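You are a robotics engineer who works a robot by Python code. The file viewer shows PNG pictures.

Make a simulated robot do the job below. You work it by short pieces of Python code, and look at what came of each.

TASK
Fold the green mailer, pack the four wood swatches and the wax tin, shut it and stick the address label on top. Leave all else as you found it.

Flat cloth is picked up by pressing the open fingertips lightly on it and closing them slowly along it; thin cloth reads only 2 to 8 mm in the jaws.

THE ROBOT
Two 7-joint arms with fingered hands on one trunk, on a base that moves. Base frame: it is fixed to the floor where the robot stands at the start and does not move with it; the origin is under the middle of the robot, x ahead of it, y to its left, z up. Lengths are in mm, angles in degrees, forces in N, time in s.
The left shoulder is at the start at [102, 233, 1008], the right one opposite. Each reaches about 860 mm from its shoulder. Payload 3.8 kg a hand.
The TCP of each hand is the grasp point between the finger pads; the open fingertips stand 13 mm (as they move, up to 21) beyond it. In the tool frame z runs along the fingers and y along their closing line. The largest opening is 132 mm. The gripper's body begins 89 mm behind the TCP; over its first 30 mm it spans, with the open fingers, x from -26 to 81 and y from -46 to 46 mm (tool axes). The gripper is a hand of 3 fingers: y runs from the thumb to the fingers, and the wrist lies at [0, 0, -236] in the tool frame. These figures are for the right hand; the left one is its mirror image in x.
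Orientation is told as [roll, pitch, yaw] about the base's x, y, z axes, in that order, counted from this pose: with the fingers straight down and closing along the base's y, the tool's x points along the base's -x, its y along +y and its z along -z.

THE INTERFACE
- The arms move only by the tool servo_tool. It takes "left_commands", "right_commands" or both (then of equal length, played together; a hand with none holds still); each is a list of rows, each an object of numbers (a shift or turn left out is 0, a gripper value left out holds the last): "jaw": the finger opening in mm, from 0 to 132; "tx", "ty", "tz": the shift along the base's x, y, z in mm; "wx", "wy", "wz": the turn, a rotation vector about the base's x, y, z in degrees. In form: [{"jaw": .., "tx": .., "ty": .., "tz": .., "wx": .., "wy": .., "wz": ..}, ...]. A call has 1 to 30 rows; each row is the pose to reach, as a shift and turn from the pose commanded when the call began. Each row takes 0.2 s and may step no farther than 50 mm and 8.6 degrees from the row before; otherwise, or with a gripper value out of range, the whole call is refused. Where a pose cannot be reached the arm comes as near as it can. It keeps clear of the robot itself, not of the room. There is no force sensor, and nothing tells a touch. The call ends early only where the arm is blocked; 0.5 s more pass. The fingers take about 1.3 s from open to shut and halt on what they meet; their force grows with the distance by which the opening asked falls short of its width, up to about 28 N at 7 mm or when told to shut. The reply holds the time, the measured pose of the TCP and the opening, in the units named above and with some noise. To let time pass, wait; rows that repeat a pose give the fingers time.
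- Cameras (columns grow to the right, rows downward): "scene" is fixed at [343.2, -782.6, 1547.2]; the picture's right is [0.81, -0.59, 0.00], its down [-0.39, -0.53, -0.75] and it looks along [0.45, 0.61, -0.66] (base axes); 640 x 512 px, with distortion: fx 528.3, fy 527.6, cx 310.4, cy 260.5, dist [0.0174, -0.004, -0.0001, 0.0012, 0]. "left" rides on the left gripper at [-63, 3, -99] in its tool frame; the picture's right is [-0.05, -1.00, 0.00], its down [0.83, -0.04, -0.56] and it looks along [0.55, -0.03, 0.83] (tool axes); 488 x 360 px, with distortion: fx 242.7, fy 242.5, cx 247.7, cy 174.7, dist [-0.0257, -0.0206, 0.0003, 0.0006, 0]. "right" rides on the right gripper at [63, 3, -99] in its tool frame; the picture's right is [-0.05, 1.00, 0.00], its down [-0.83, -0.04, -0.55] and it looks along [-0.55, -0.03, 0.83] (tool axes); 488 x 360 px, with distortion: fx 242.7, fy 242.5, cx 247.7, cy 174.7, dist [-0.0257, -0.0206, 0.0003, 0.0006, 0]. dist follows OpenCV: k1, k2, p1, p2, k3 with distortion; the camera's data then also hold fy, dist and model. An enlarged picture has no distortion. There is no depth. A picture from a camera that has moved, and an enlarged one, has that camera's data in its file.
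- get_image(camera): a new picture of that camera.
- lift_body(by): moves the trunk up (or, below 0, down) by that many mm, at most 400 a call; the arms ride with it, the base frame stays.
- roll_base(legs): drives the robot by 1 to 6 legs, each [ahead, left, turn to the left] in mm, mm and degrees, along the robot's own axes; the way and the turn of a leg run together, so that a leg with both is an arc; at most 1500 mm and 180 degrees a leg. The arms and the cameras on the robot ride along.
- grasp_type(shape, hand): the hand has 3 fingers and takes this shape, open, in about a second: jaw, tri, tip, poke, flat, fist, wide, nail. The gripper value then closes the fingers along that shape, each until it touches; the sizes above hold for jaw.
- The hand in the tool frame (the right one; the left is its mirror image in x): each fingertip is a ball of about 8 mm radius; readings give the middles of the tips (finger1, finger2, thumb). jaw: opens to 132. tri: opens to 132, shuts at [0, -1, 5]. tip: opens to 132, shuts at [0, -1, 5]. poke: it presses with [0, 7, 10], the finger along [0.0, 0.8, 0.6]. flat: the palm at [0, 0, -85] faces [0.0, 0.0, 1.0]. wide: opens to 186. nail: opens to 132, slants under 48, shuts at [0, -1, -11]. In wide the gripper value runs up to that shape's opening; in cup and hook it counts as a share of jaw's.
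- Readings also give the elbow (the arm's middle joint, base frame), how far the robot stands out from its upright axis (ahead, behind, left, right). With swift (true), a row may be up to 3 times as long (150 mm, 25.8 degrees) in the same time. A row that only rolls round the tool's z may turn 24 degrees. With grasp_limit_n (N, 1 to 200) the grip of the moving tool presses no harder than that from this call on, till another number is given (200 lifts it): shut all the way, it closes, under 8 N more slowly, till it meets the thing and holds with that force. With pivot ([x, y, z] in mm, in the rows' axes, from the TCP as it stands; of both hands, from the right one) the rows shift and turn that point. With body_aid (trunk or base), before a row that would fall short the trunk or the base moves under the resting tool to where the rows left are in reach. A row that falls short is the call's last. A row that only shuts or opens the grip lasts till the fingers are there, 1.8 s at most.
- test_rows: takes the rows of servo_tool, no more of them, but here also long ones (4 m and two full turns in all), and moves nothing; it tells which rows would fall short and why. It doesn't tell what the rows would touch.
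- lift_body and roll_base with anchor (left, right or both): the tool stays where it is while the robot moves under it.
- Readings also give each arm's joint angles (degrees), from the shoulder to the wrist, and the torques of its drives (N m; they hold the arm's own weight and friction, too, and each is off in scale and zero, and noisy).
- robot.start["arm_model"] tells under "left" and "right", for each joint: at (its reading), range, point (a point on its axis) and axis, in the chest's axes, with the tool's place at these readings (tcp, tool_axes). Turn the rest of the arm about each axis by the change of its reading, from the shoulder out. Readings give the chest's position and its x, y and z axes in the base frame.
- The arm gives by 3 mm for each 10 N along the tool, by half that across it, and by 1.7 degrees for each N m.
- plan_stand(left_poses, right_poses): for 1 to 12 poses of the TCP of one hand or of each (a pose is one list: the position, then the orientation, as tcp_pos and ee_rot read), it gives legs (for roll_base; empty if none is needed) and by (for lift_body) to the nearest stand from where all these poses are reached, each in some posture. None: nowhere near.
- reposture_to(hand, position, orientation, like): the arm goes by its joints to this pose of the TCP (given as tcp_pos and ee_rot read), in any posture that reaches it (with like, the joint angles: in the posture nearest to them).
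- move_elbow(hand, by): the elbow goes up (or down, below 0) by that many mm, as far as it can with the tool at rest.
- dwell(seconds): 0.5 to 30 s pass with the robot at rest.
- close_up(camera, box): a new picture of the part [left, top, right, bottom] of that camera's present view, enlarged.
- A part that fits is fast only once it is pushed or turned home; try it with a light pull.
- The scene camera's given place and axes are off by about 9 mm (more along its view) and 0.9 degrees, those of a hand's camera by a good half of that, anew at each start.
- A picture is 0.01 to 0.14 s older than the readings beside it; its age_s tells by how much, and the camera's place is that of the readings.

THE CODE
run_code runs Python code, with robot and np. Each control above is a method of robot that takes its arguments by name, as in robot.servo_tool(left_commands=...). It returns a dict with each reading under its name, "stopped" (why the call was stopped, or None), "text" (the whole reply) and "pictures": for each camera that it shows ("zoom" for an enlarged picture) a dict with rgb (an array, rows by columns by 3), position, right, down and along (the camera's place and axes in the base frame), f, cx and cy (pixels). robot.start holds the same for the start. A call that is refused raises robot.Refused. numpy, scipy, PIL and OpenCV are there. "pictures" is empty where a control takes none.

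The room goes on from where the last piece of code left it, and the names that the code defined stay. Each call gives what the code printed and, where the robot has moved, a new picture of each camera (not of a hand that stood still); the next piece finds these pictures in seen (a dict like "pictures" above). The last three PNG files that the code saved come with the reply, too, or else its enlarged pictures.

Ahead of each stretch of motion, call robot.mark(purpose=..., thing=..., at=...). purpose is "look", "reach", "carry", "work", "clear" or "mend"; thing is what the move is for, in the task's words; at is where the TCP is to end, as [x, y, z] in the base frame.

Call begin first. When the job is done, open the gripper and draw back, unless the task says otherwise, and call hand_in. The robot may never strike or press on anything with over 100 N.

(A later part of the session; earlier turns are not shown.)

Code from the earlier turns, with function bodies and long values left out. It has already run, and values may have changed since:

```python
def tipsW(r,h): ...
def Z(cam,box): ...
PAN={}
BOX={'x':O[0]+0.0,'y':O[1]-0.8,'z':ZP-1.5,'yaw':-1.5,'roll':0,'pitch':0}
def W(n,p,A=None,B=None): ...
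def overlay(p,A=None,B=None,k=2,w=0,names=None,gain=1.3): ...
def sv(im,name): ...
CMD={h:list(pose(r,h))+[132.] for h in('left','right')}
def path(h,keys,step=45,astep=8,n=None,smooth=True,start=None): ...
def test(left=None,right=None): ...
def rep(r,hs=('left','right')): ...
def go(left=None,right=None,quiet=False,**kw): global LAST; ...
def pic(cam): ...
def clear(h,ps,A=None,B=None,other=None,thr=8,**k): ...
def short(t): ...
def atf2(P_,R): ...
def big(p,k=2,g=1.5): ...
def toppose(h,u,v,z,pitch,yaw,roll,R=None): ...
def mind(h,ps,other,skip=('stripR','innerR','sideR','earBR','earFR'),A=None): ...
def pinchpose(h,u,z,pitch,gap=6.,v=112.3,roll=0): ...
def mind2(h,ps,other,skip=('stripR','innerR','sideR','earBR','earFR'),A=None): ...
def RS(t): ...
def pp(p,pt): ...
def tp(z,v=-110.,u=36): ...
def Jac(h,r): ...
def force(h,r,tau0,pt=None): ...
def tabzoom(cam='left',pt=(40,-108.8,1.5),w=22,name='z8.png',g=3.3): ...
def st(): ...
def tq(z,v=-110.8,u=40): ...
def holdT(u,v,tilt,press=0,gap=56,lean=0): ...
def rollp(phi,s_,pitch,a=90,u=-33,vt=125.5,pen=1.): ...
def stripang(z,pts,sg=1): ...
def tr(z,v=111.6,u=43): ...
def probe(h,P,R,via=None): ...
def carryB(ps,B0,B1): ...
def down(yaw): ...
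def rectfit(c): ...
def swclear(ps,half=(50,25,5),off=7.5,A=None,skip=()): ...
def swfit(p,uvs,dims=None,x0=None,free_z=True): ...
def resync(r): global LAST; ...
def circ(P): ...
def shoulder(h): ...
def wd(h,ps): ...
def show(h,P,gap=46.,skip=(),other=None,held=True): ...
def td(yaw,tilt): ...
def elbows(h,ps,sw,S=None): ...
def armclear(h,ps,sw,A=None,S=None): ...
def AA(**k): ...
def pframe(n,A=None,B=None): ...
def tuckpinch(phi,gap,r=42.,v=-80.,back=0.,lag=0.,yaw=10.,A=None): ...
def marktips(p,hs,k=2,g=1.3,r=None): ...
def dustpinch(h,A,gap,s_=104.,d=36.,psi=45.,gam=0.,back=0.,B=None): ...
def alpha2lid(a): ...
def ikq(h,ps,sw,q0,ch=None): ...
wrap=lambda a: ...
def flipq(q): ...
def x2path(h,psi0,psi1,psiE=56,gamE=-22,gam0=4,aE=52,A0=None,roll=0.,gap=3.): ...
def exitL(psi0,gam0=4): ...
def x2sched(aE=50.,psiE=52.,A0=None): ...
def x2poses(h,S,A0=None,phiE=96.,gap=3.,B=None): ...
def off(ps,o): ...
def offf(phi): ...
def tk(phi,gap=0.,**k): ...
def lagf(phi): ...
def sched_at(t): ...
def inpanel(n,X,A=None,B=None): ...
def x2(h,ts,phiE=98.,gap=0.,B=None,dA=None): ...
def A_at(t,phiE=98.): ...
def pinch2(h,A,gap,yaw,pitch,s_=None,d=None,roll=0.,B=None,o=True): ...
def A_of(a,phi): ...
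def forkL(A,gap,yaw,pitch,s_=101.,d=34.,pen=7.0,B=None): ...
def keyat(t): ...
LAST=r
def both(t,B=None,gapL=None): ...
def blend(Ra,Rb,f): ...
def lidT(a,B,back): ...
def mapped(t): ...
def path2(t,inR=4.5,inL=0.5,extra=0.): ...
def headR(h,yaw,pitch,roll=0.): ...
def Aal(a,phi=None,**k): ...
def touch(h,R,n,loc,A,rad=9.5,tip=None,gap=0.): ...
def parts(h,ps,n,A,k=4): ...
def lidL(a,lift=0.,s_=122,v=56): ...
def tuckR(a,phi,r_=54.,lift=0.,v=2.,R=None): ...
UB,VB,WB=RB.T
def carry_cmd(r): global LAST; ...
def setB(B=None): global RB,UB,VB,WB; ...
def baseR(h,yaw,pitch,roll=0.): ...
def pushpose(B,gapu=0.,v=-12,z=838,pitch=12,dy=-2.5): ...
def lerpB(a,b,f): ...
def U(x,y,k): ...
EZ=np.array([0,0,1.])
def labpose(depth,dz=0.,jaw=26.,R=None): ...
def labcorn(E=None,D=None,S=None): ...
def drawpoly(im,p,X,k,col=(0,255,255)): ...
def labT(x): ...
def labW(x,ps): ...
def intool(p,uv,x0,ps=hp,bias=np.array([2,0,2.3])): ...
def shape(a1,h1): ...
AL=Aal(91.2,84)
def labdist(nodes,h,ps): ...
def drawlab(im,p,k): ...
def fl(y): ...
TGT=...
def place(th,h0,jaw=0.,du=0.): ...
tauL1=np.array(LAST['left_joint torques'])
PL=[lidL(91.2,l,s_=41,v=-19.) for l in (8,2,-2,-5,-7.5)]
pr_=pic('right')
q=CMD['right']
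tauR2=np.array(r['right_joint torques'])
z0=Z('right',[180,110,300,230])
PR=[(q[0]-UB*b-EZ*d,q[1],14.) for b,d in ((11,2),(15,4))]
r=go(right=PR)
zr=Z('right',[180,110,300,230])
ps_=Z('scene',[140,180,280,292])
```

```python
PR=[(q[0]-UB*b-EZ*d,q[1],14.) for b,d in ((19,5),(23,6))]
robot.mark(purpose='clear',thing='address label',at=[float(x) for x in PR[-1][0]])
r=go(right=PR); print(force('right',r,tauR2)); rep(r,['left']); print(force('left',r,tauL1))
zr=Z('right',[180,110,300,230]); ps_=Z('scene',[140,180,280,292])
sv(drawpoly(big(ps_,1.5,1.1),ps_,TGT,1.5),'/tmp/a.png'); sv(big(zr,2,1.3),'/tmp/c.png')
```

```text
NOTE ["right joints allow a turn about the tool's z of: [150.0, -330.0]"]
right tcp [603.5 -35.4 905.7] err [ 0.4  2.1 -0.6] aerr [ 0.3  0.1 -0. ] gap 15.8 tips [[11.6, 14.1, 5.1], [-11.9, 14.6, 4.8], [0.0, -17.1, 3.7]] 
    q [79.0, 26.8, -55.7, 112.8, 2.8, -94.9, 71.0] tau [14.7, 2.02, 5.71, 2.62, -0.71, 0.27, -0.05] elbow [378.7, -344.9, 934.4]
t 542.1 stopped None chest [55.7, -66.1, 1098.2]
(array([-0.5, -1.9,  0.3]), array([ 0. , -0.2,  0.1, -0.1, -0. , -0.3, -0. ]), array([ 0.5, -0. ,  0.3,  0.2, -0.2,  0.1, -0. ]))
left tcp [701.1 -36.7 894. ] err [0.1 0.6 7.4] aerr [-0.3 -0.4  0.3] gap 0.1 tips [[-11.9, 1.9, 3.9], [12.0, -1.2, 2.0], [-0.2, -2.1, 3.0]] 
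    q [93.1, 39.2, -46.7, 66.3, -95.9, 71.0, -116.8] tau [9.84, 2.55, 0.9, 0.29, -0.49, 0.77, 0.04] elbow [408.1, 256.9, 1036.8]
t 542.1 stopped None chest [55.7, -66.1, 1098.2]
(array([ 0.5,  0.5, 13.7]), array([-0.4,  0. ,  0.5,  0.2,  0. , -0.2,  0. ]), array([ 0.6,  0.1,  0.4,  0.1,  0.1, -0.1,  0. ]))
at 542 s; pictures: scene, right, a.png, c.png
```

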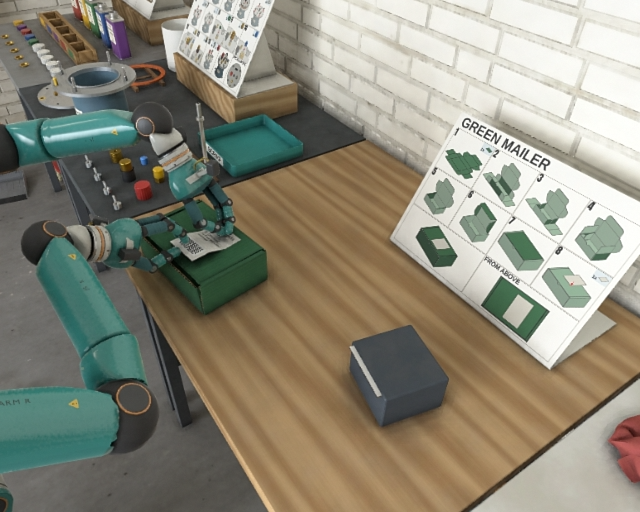

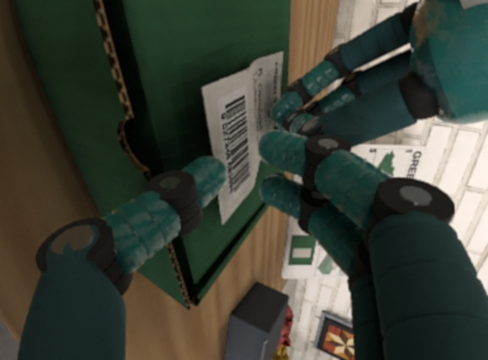

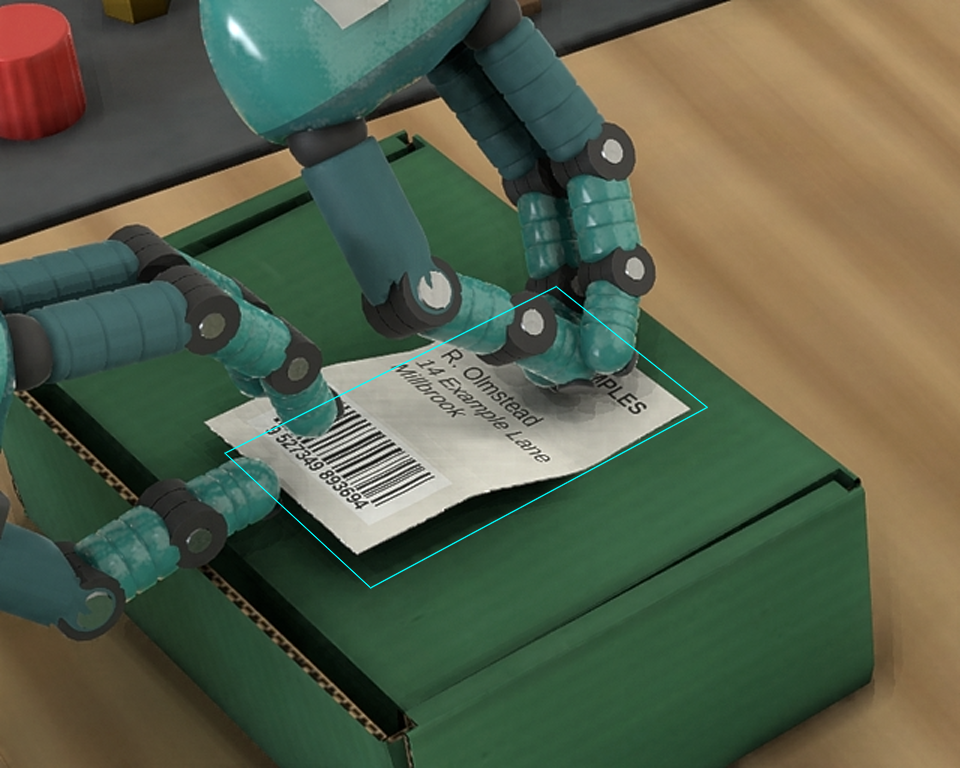

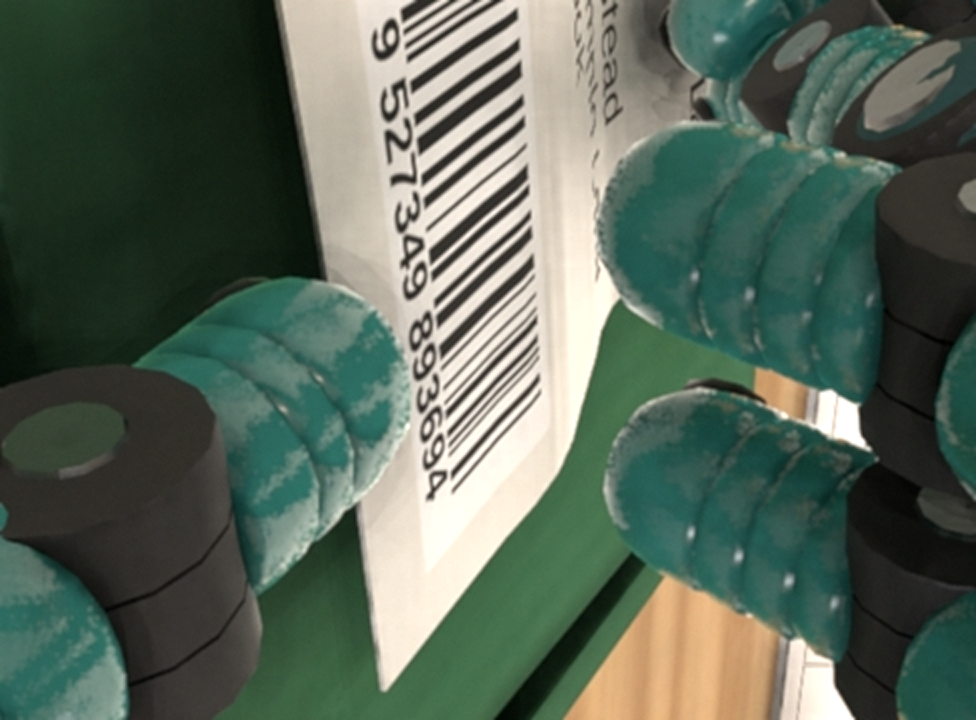

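```python
zr=Z('right',[150,100,300,250]); ps_=Z('scene',[150,215,230,279]); zl=Z('left',[330,140,488,298])
sv(big(ps_,1.5,1.1),'/tmp/a.png'); sv(big(zr,2,1.3),'/tmp/b.png'); sv(big(zl,2,1.2),'/tmp/c.png')
```

```text
at 544 s; pictures: a.png, b.png, c.png
```

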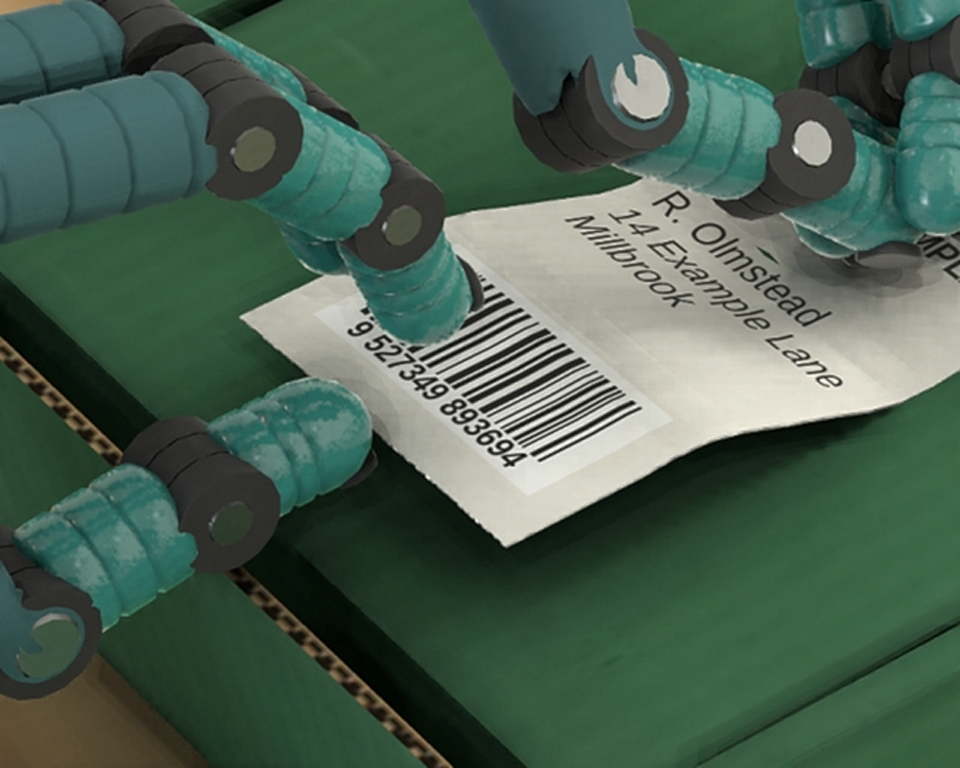

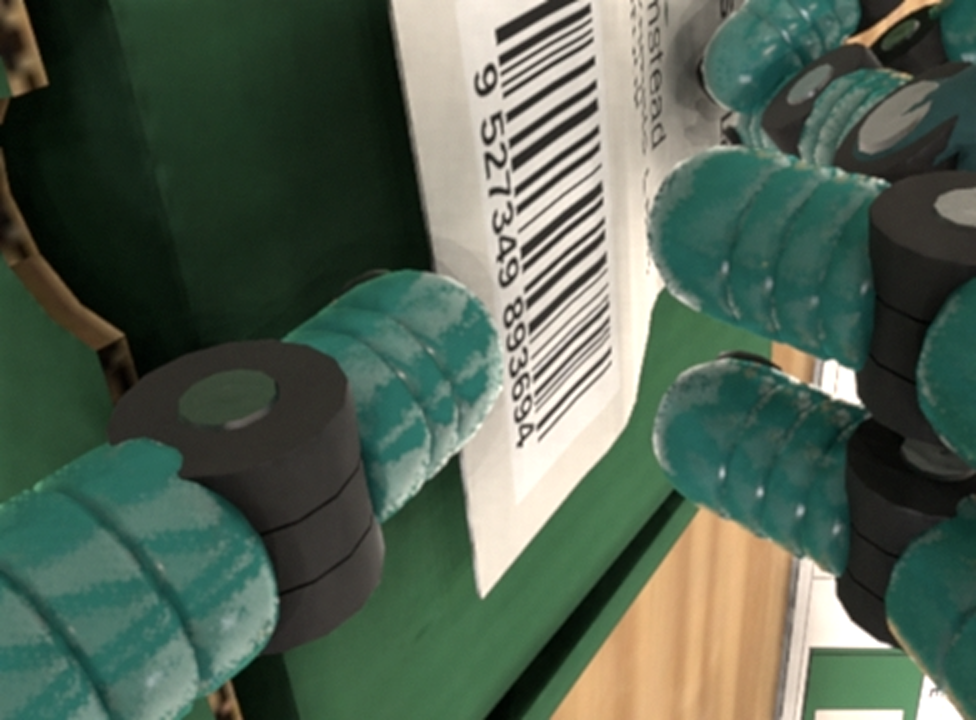

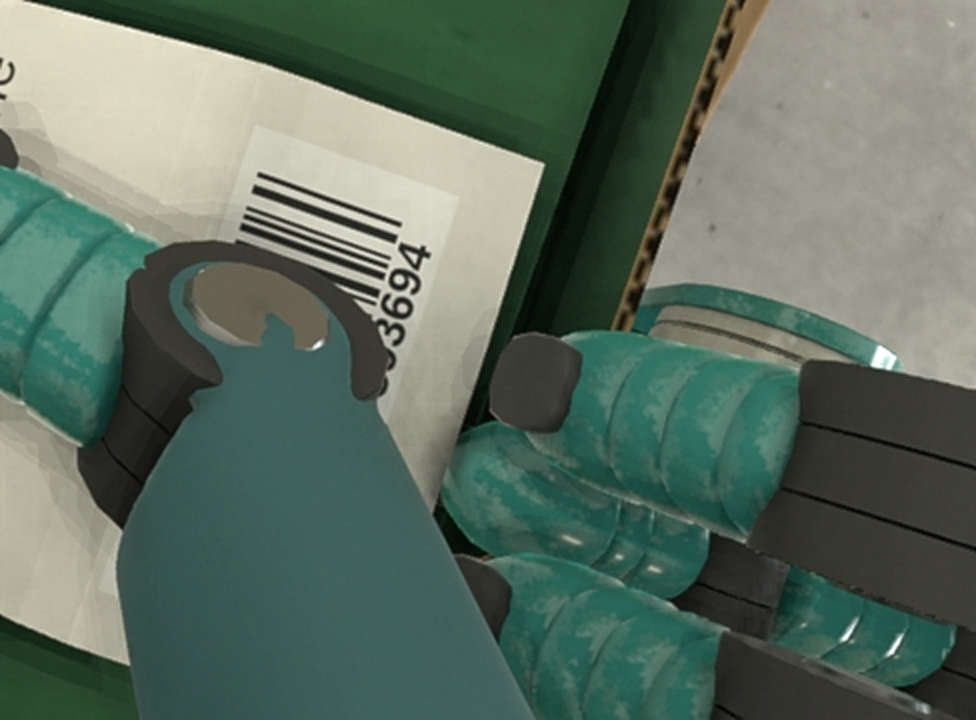

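```python
PR=[(q[0]-UB*b-EZ*d,q[1],14.) for b,d in ((27,6),(31,6),(36,5))]
robot.mark(purpose='clear',thing='address label',at=[float(x) for x in PR[-1][0]])
r=go(right=PR); print(force('right',r,tauR2)); print(force('left',r,tauL1))
zr=Z('right',[150,60,320,230]); ps_=Z('scene',[140,180,280,292])
sv(drawpoly(big(ps_,1.5,1.1),ps_,TGT,1.5),'/tmp/a.png'); sv(big(zr,2,1.3),'/tmp/c.png')
```

```text
NOTE ["right joints allow a turn about the tool's z of: [150.0, -340.0]"]
right tcp [589.6 -37.  906.8] err [-0.5  1.6 -0.5] aerr [ 0.3  0.1 -0. ] gap 15.4 tips [[11.6, 14.1, 5.1], [-11.9, 14.6, 4.8], [-0.5, -16.1, 4.4]] 
    q [78.3, 26.7, -56.0, 115.4, 2.1, -97.2, 71.3] tau [14.12, 1.5, 5.47, 2.48, -0.74, 0.34, 0.01] elbow [374.1, -344.9, 931.1]
t 545.5 stopped None chest [55.8, -66.2, 1098.1]
(array([-0.8, -2.7,  1.4]), array([-0.2, -0.3,  0.2, -0.2, -0.3, -0.3,  0. ]), array([ 0.5, -0. ,  0.3,  0.2, -0.2,  0.1, -0. ]))
(array([ 1.4, -0.4, 13. ]), array([-0.2,  0.1,  0.1,  0.3, -0.1, -0.2, -0. ]), array([ 0.6,  0.1,  0.4,  0.1,  0.1, -0.1,  0. ]))
at 546 s; pictures: scene, right, a.png, c.png
```

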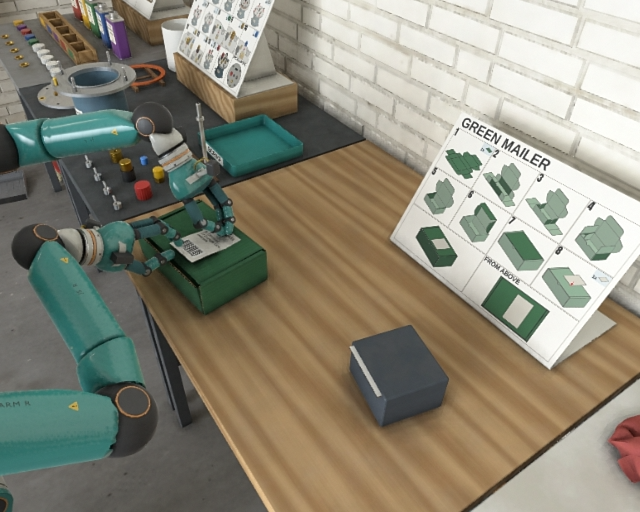

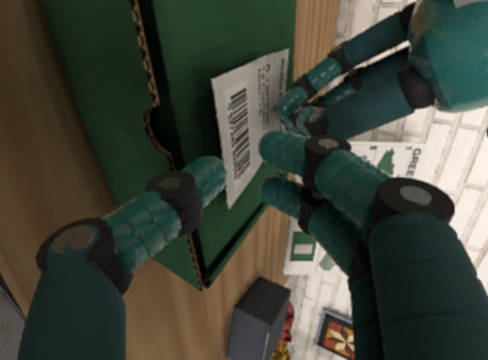

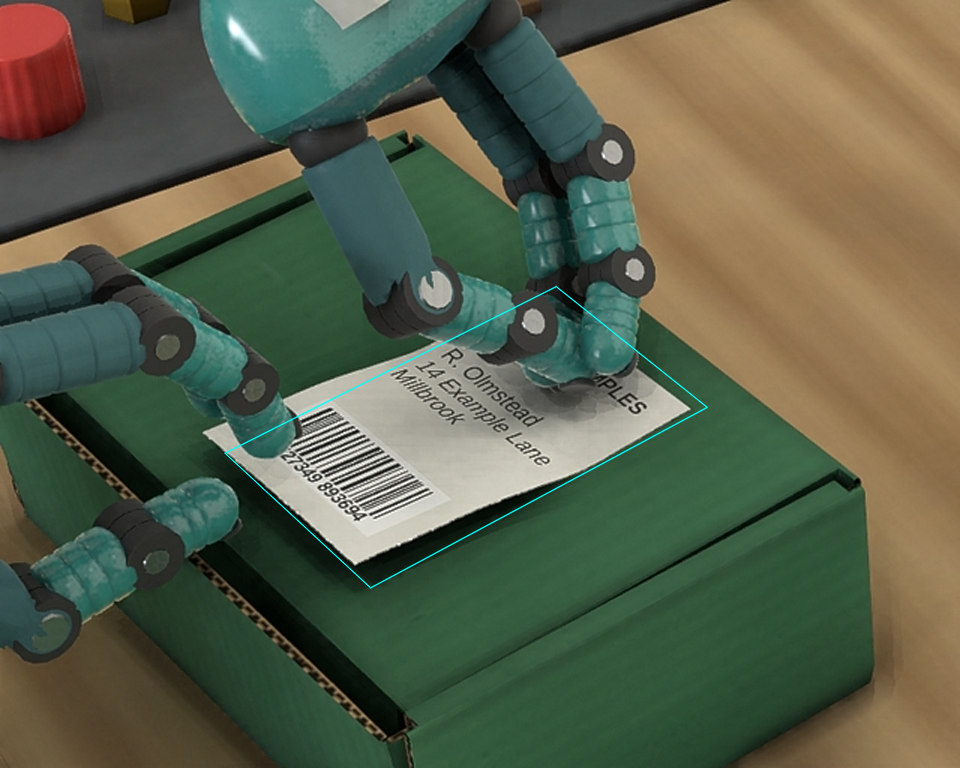

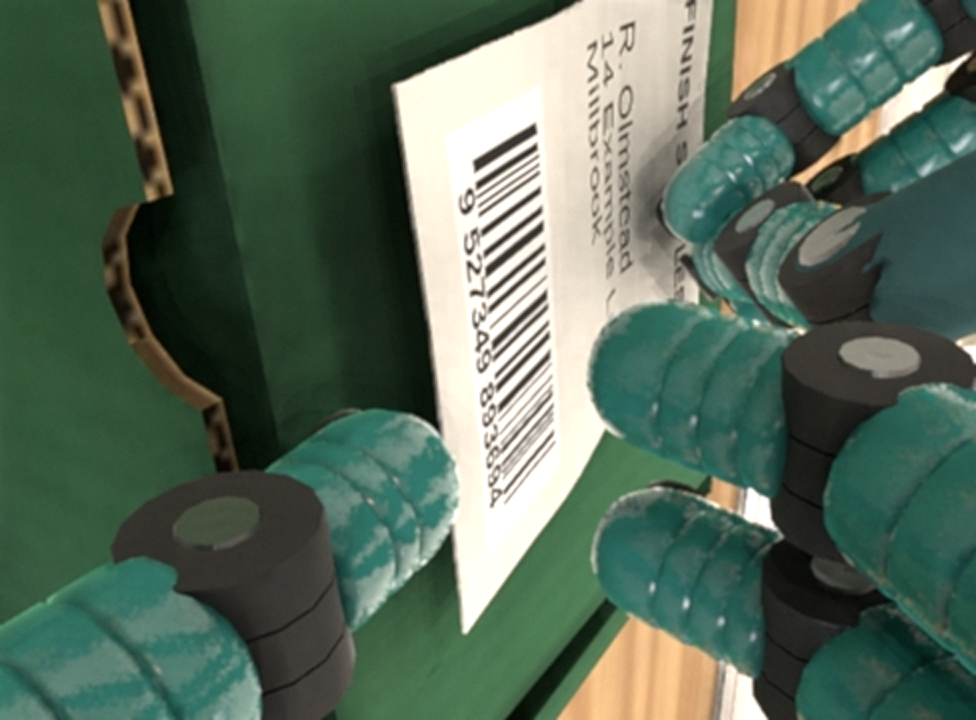

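```python
BOX['x']-=3.0; BOX['y']-=0.3; setB()
TGT=np.array([W('lid',np.array([148+s_,v,-1.5]),AL).reshape(3) for s_,v in ((131,-57.7),(131,18.3),(16.5,18.3),(16.5,-57.7))])
qr=CMD['right']; Rrest=baseR('right',6,16,-90)
PR=path('right',[(qr[0]-UB*14+EZ*14-VB*6,qr[1],20.),(np.array([570,-100,960.]),blend(qr[1],Rrest,.55),40.),(np.array([578,-200,1000.]),Rrest,60.)],step=30)
def pressL(s_,v=-19.,deep=-6.5,hold=2): return [lidL(91.2,l,s_=s_,v=v) for l in [6,0,-3.5]+[deep]*(1+hold)]
def liftL(s_,v=-19.): return [lidL(91.2,l,s_=s_,v=v) for l in (0,8)]
PL=[tuple(CMD['left'])]+liftL(39)+[lidL(91.2,17,s_=48,v=-19),lidL(91.2,20,s_=62,v=-19),lidL(91.2,15,s_=74,v=-19)]+pressL(76)
print(len(PR),len(PL))
for i,ql in enumerate(PL):
    q_=PR[min(i,len(PR)-1)]; print(np.round(q_[0]),mind2('right',q_,ql,skip=[n for n in PAN if n not in('front','lid','sideR')],A=AL)[:2],round(wd('right',q_)))
print(short(test(left=PL,right=PR+[PR[-1]]*(len(PL)-len(PR)))))
```

```text
7 12
[575. -50. 926.] [(25.2, 'front/thtip'), (32.9, 'lid/thtip')] 361
[572. -71. 943.] [(39.6, 'front/thtip'), (47.5, 'lid/thtip')] 339
[570. -97. 958.] [(51.3, 'front/thtip'), (59.0, 'lid/thtip')] 318
[ 570. -121.  971.] [(61.3, 'front/thtip'), (64.7, 'sideR/thtip')] 301
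[ 571. -146.  982.] [(71.2, 'front/thtip'), (72.7, 'sideR/thtip')] 287
[ 574. -173.  992.] [(85.8, 'sideR/thtip'), (85.9, 'front/thtip')] 276
[ 578. -200. 1000.] [(102.9, 'sideR/thtip'), (104.2, 'front/thtip')] 268
[ 578. -200. 1000.] [(102.9, 'sideR/thtip'), (104.2, 'front/thtip')] 268
[ 578. -200. 1000.] [(102.9, 'sideR/thtip'), (104.2, 'front/thtip')] 268
[ 578. -200. 1000.] [(102.9, 'sideR/thtip'), (104.2, 'front/thtip')] 268
[ 578. -200. 1000.] [(102.9, 'sideR/thtip'), (104.2, 'front/thtip')] 268
[ 578. -200. 1000.] [(102.9, 'sideR/thtip'), (104.2, 'front/thtip')] 268
every row is in reach
at 548 s; pictures: scene
```

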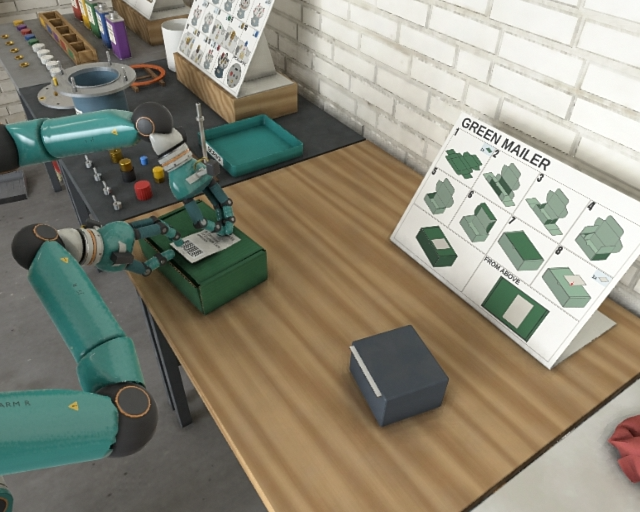

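```python
PL=[tuple(CMD['left'])]*3+[lidL(91.2,l,s_=s_,v=-19) for l,s_ in ((-3,38),(2,38.5),(8,39),(15,40))]
robot.mark(purpose='clear',thing='address label',at=[float(x) for x in PR[-1][0]])
r=go(left=PL,right=PR); print(force('left',r,tauL1))
ps_=Z('scene',[140,195,270,299]); pl_=pic('left')
sv(drawpoly(big(ps_,1.5,1.1),ps_,TGT,1.5),'/tmp/a.png'); sv(drawpoly(big(pl_,2,1.1),pl_,TGT,2),'/tmp/c.png')
```

```text
NOTE ["left joints allow a turn about the tool's z of: [50.0, -290.0]", "right joints allow a turn about the tool's z of: [180.0, -320.0]"]
left tcp [696.2 -37.4 905.3] err [-2.3  0.2 -3.8] aerr [0.1 0.  0.2] gap 0.1 tips [[-12.5, 1.8, 5.1], [10.9, 1.6, 3.8], [-0.4, -2.1, 2.8]] 
    q [94.2, 39.9, -46.6, 67.5, -95.5, 72.5, -115.3] tau [18.11, 3.81, 6.27, 2.22, 0.18, -0.64, -0.02] elbow [405.5, 258.3, 1042.3]
right tcp [ 577.8 -199.3  999.7] err [-0.2  0.7 -0.3] aerr [0.1 0.1 0.3] gap 58.7 tips [[12.3, 37.0, 5.9], [-11.9, 38.8, 5.7], [-0.1, -38.7, 5.2]] 
    q [68.8, 57.1, -42.5, 140.4, 5.7, -88.9, 71.0] tau [11.58, 6.34, 5.56, 1.84, -0.76, 0.26, -0.03] elbow [320.6, -508.4, 978.4]
t 550.3 stopped None chest [58.6, -65.3, 1097.5]
(array([0.9, 0.4, 0.2]), array([-0.4, -0. ,  0.5,  0.1, -0.1, -0. , -0. ]), array([ 0.6,  0.1,  0.4,  0.1,  0.1, -0.1,  0. ]))
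at 550 s; pictures: scene, right, left, a.png, c.png
```

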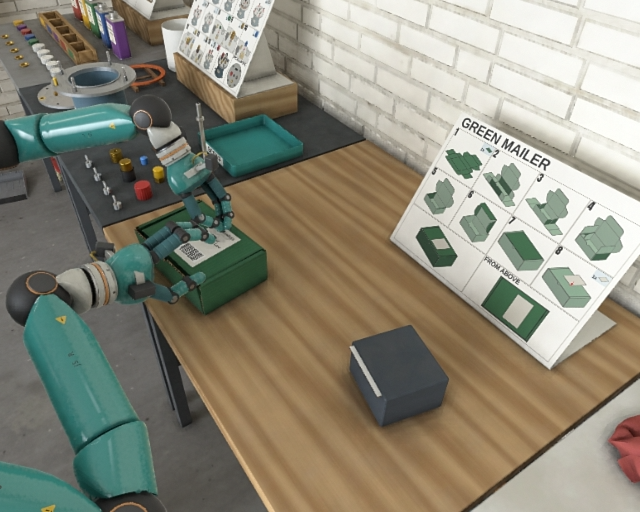

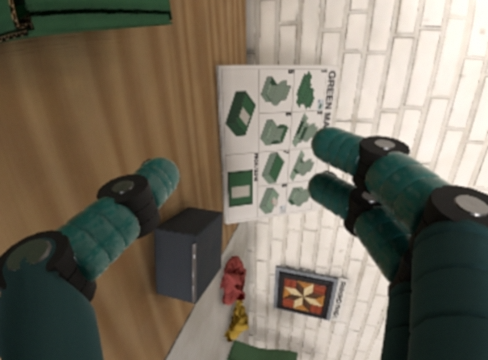

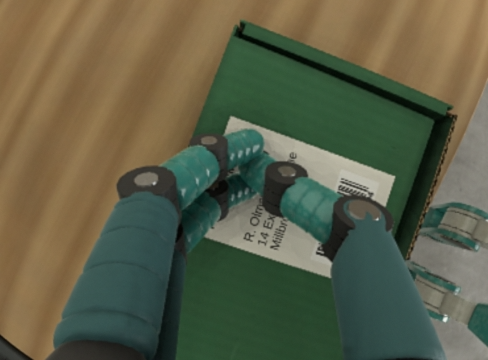

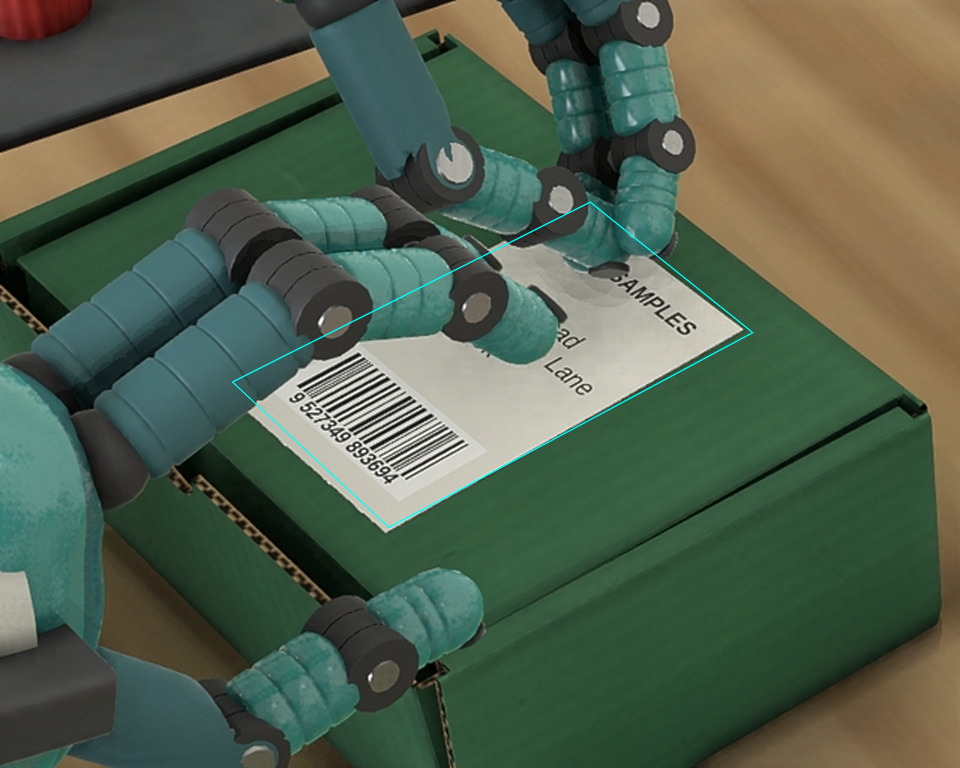

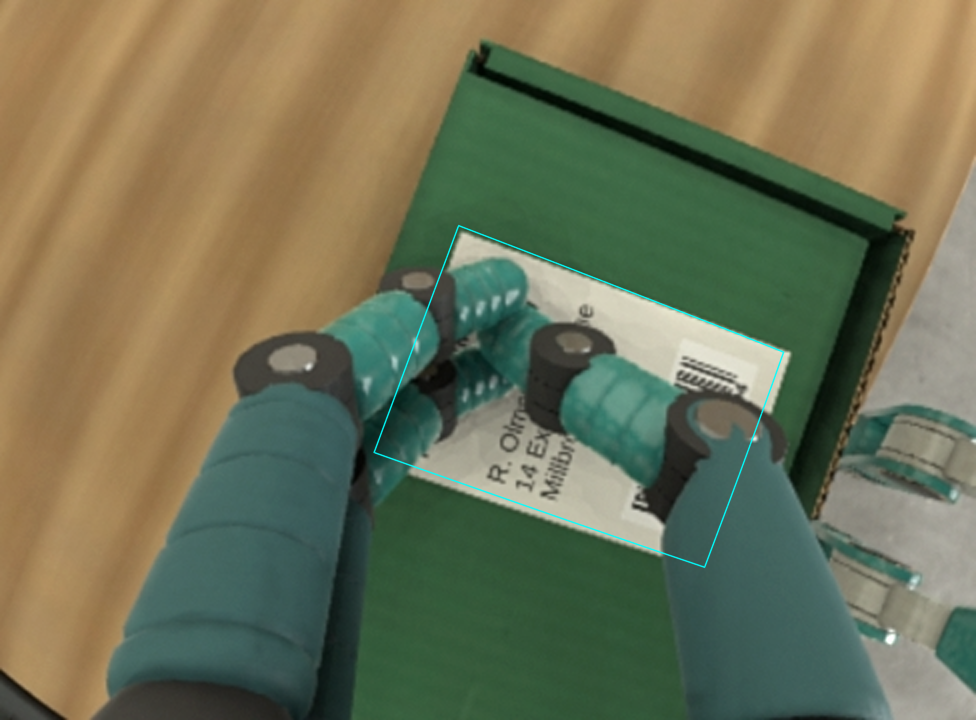

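```python
PL=[lidL(91.2,15,s_=54,v=-19),lidL(91.2,13,s_=69,v=-19),lidL(91.2,8,s_=76,v=-19)]+[lidL(91.2,l,s_=76,v=-19) for l in (2,-2.5,-6,-6,-6)]
robot.mark(purpose='work',thing='address label: press its middle on',at=[float(x) for x in PL[-1][0]])
r=go(left=PL); print(force('left',r,tauL1), inpanel('lid',tipsW(r,'left'),AL))
pl_=pic('left'); sv(drawpoly(big(pl_,2,1.1),pl_,TGT,2),'/tmp/c.png')
```

```text
NOTE ["left joints allow a turn about the tool's z of: [60.0, -310.0]"]
left tcp [663.3 -39.9 891.5] err [0.2 0.8 4.1] aerr [-0.3 -0.7  0.5] gap 0.1 tips [[-12.5, 1.8, 5.1], [11.6, 1.1, 3.6], [-0.4, -2.1, 2.8]] 
    q [89.7, 43.5, -47.0, 79.5, -97.8, 70.3, -108.2] tau [9.14, 2.62, 0.16, 1.34, 0.25, 1.4, 0.06] elbow [401.0, 283.0, 1027.8]
t 552.6 stopped None chest [57.1, -65.4, 1097.8]
(array([ 4.6, -1.2, 13.7]), array([-0.7,  0. ,  0.8,  0.3, -0. , -0.4,  0.1]), array([ 0.6,  0.1,  0.4,  0.1,  0. , -0.1,  0. ])) [[217.7 -39.7 -21.6]
 [225.1 -20.2  -9.3]
 [225.  -30.2 -16.7]]
at 553 s; pictures: scene, left, c.png
```

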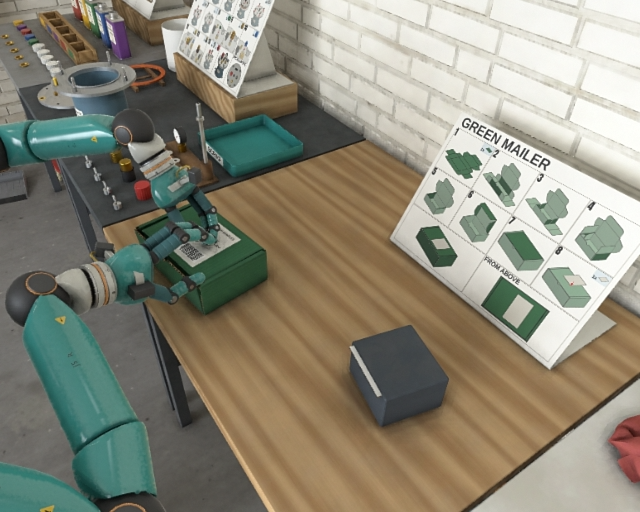

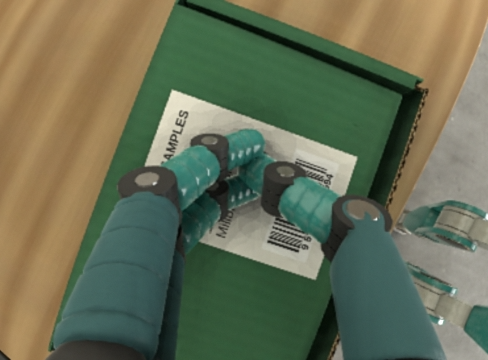

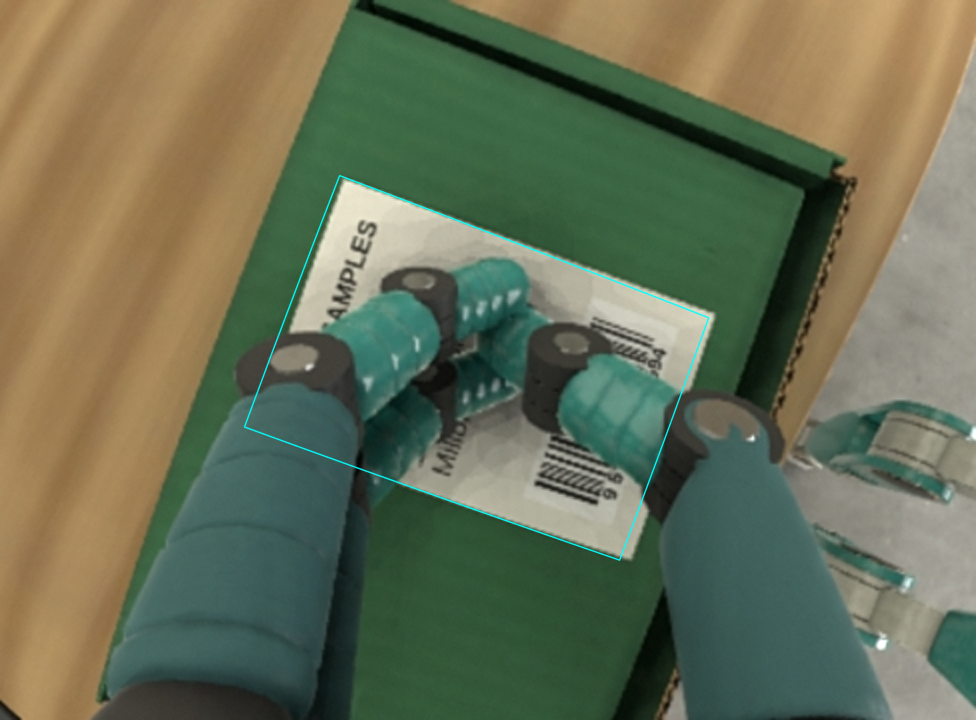

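```python
PL=[lidL(91.2,l,s_=s_,v=-19) for l,s_ in ((0,76),(8,77),(15,86),(16,101),(10,112),(3,114),(-2.5,114),(-6.5,114),(-6.5,114),(-6.5,114))]
print(mind2('right',CMD['right'],PL[-1],skip=list(PAN)))
robot.mark(purpose='work',thing='address label: press its near end on',at=[float(x) for x in PL[-1][0]])
r=go(left=PL); print(force('left',r,tauL1), inpanel('lid',tipsW(r,'left'),AL))
pl_=pic('left'); sv(drawpoly(big(pl_,2,1.1),pl_,TGT,2),'/tmp/c.png')
```

```text
[(127.1, 'O:cam/f1tip')]
NOTE ["left joints allow a turn about the tool's z of: [70.0, -310.0]"]
left tcp [626.4 -44.8 891.6] err [ 1.1 -0.8  5.5] aerr [-0.2 -0.8  0.4] gap 0.1 tips [[-12.0, 1.8, 4.7], [11.6, 1.1, 3.6], [0.6, -1.8, 1.6]] 
    q [87.0, 46.8, -47.2, 90.5, -99.8, 69.9, -100.6] tau [9.11, 2.91, 0.36, 1.41, 0.49, 1.5, 0.09] elbow [387.7, 305.0, 1021.9]
t 555.1 stopped None chest [57.2, -65.4, 1097.8]
(array([ 4.4, -1.4, 13.8]), array([-1.1, -0.1,  1.3,  0.2, -0.1, -0.3,  0.1]), array([ 0.5,  0.1,  0.4,  0.1,  0. , -0.1,  0. ])) [[255.1 -40.8 -22.5]
 [262.2 -21.9 -10.2]
 [262.4 -30.4 -18. ]]
at 555 s; pictures: scene, left, c.png
```

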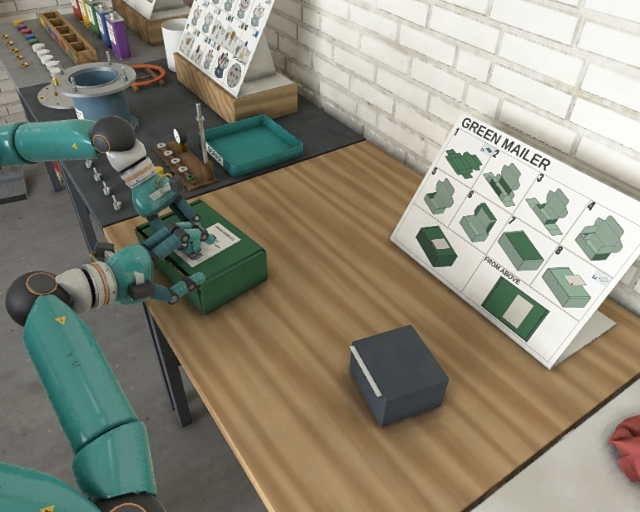

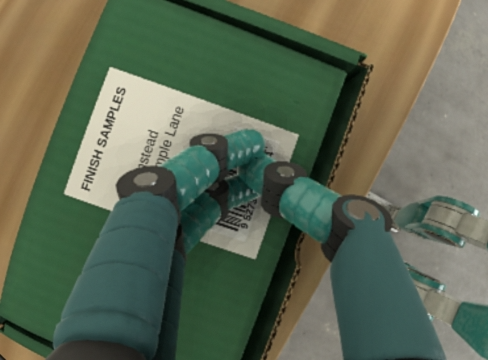

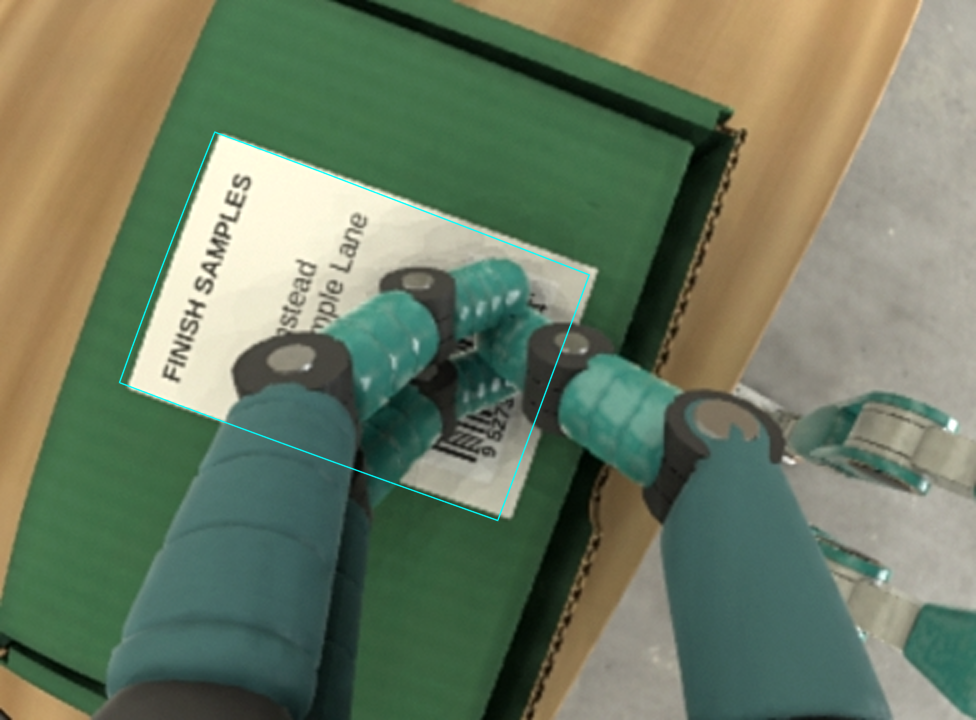

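```python
q0=lidL(91.2,1,s_=114,v=-19); q1=lidL(91.2,12,s_=114,v=-19)
Rl=headR('left',60,48)
PL=[q0,q1]+path('left',[(q1[0]+[-3,16,40],blend(q1[1],Rl,.3),20.),(np.array([608,60,1015.]),Rl,60.)],step=32,start=q1)
print([clear('left',q_,A=AL,thr=8,other=CMD['right']) for q_ in PL[1:]],wd('left',PL[-1]))
robot.mark(purpose='clear',thing='green mailer with its label',at=[float(x) for x in PL[-1][0]])
r=go(left=PL)
ps_=Z('scene',[125,190,285,318]); pl_=pic('left')
sv(big(ps_,1.5,1.3),'/tmp/a.png'); sv(overlay(ps_,AL,k=1.5,names=['base','front','back','lid','stripL','stripR']),'/tmp/b.png'); sv(big(pl_,2,1.1),'/tmp/c.png')
```

```text
[[], [], [], [], [], []] 426.38753071095135
NOTE ["left joints allow a turn about the tool's z of: [80.0, -260.0]"]
left tcp [ 604.9   60.5 1011.8] err [-3.1  0.5 -3.2] aerr [ 0.3 -0.1  0. ] gap 56.6 tips [[-12.1, 35.5, 5.0], [12.5, 36.9, 5.6], [0.3, -37.8, 4.3]] 
    q [82.8, 65.9, -32.1, 105.6, -92.0, 72.5, -89.9] tau [13.99, 5.29, 7.18, 0.5, 0.09, -0.67, 0.0] elbow [332.1, 396.7, 1066.7]
t 557.2 stopped None chest [57.7, -65.2, 1098.4]
at 557 s; pictures: scene, left, a.png, b.png, c.png
```

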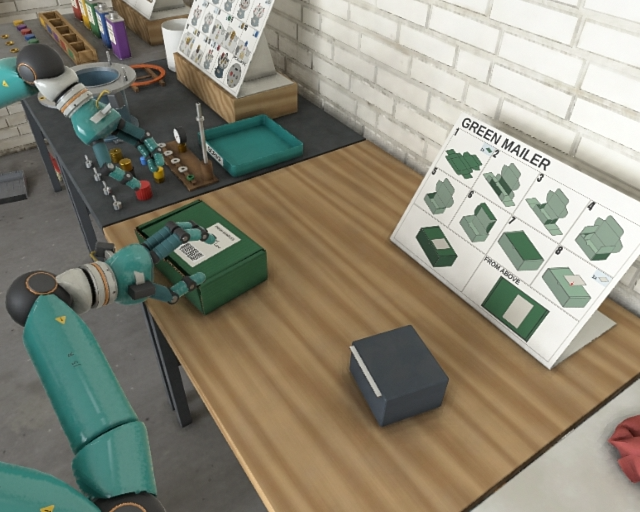

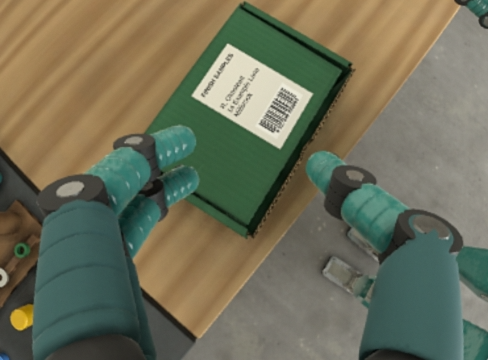

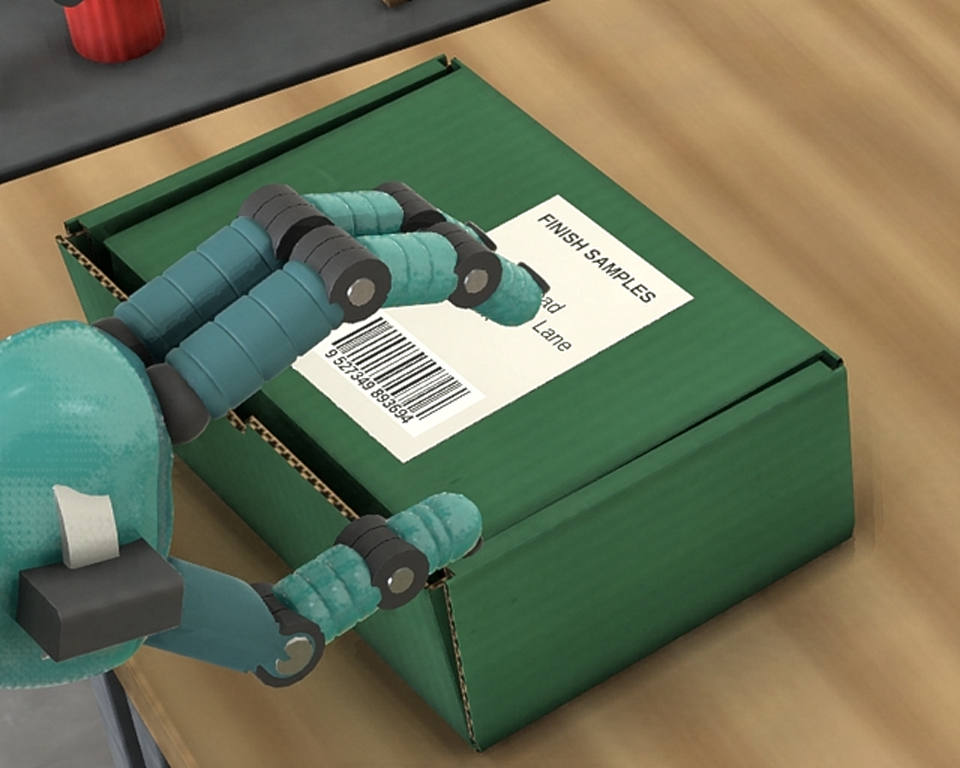

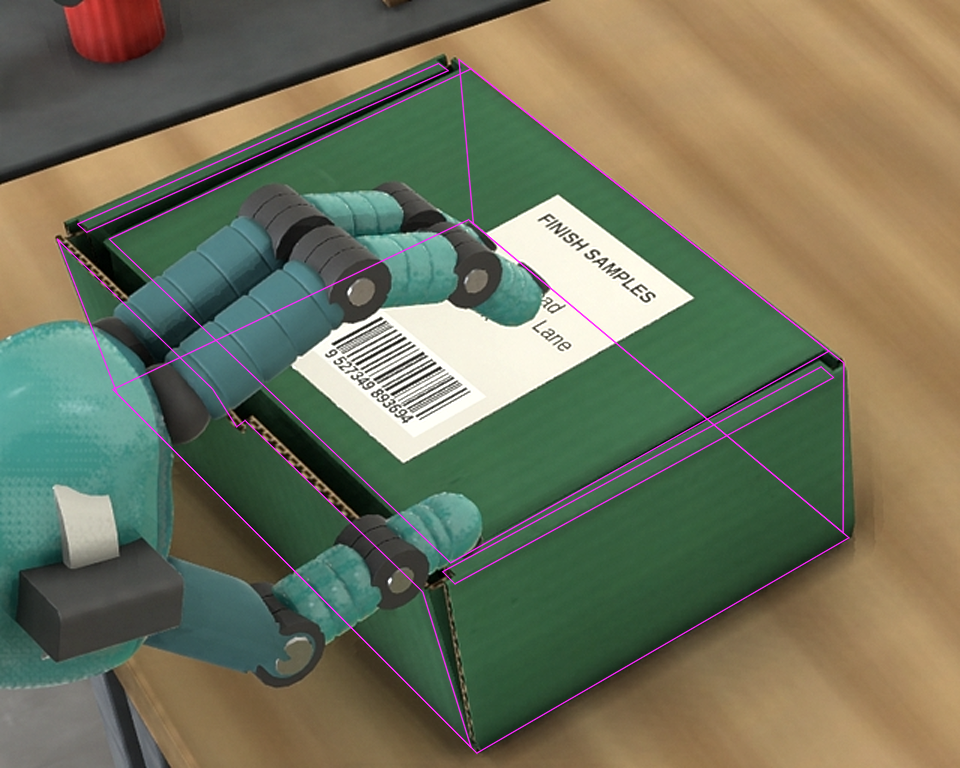

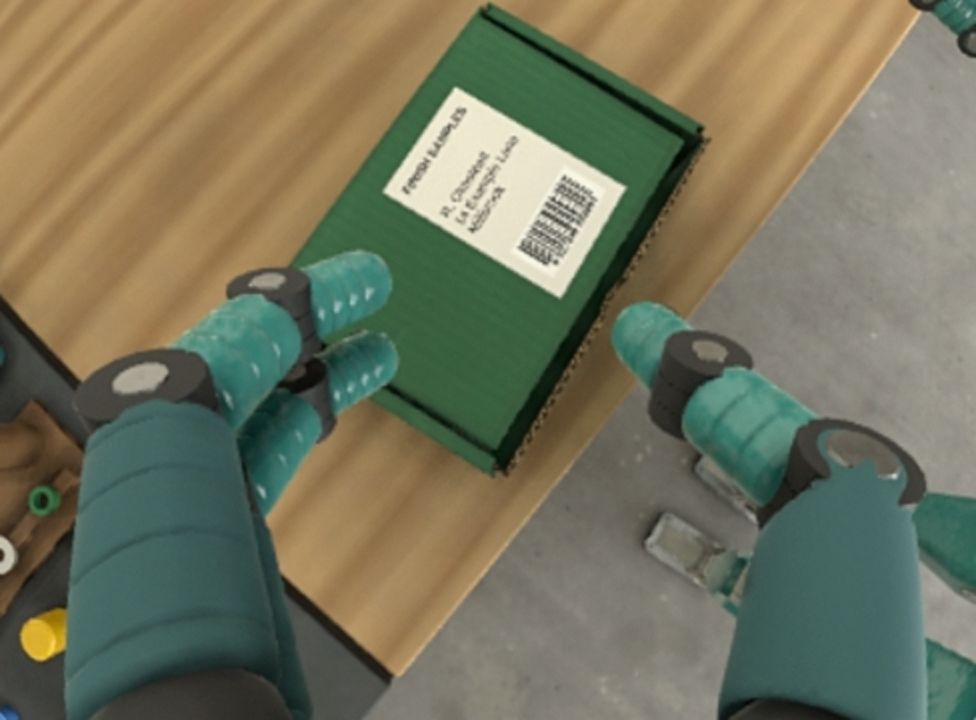

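```python
z0=Z('left',[150,0,380,240]); s0=Z('scene',[125,190,285,318])
r=robot.dwell(seconds=8); LAST=r
z1=Z('left',[150,0,380,240]); s1=Z('scene',[125,190,285,318])
import cv2
def shift(a,b,box):
    x0,y0,x1,y1=box; g=lambda p: cv2.cvtColor(p['rgb'],cv2.COLOR_RGB2GRAY).astype(np.float32)[y0:y1,x0:x1]
    return np.round(cv2.phaseCorrelate(g(a),g(b))[0],2)
print('lid front-left corner shift px',shift(s0,s1,(55,135,125,195)),'label corner',shift(s0,s1,(235,270,320,320)))
st=robot.start['pictures']['scene']['rgb']; now=pic('scene')['rgb']
sv(np.hstack([st,now]),'/tmp/a.png'); sv(big(z1,2,1.2),'/tmp/b.png')
d=np.abs(cv2.GaussianBlur(st,(5,5),0).astype(float)/st.mean()-cv2.GaussianBlur(now,(5,5),0).astype(float)/now.mean()).max(2)
sv(cv2.resize(np.clip(d*400,0,255).astype(np.uint8),None,fx=1.5,fy=1.5),'/tmp/c.png')
```

```text
lid front-left corner shift px [0.1 0.1] label corner [0. 0.]
at 565 s; pictures: scene, a.png, b.png, c.png
```

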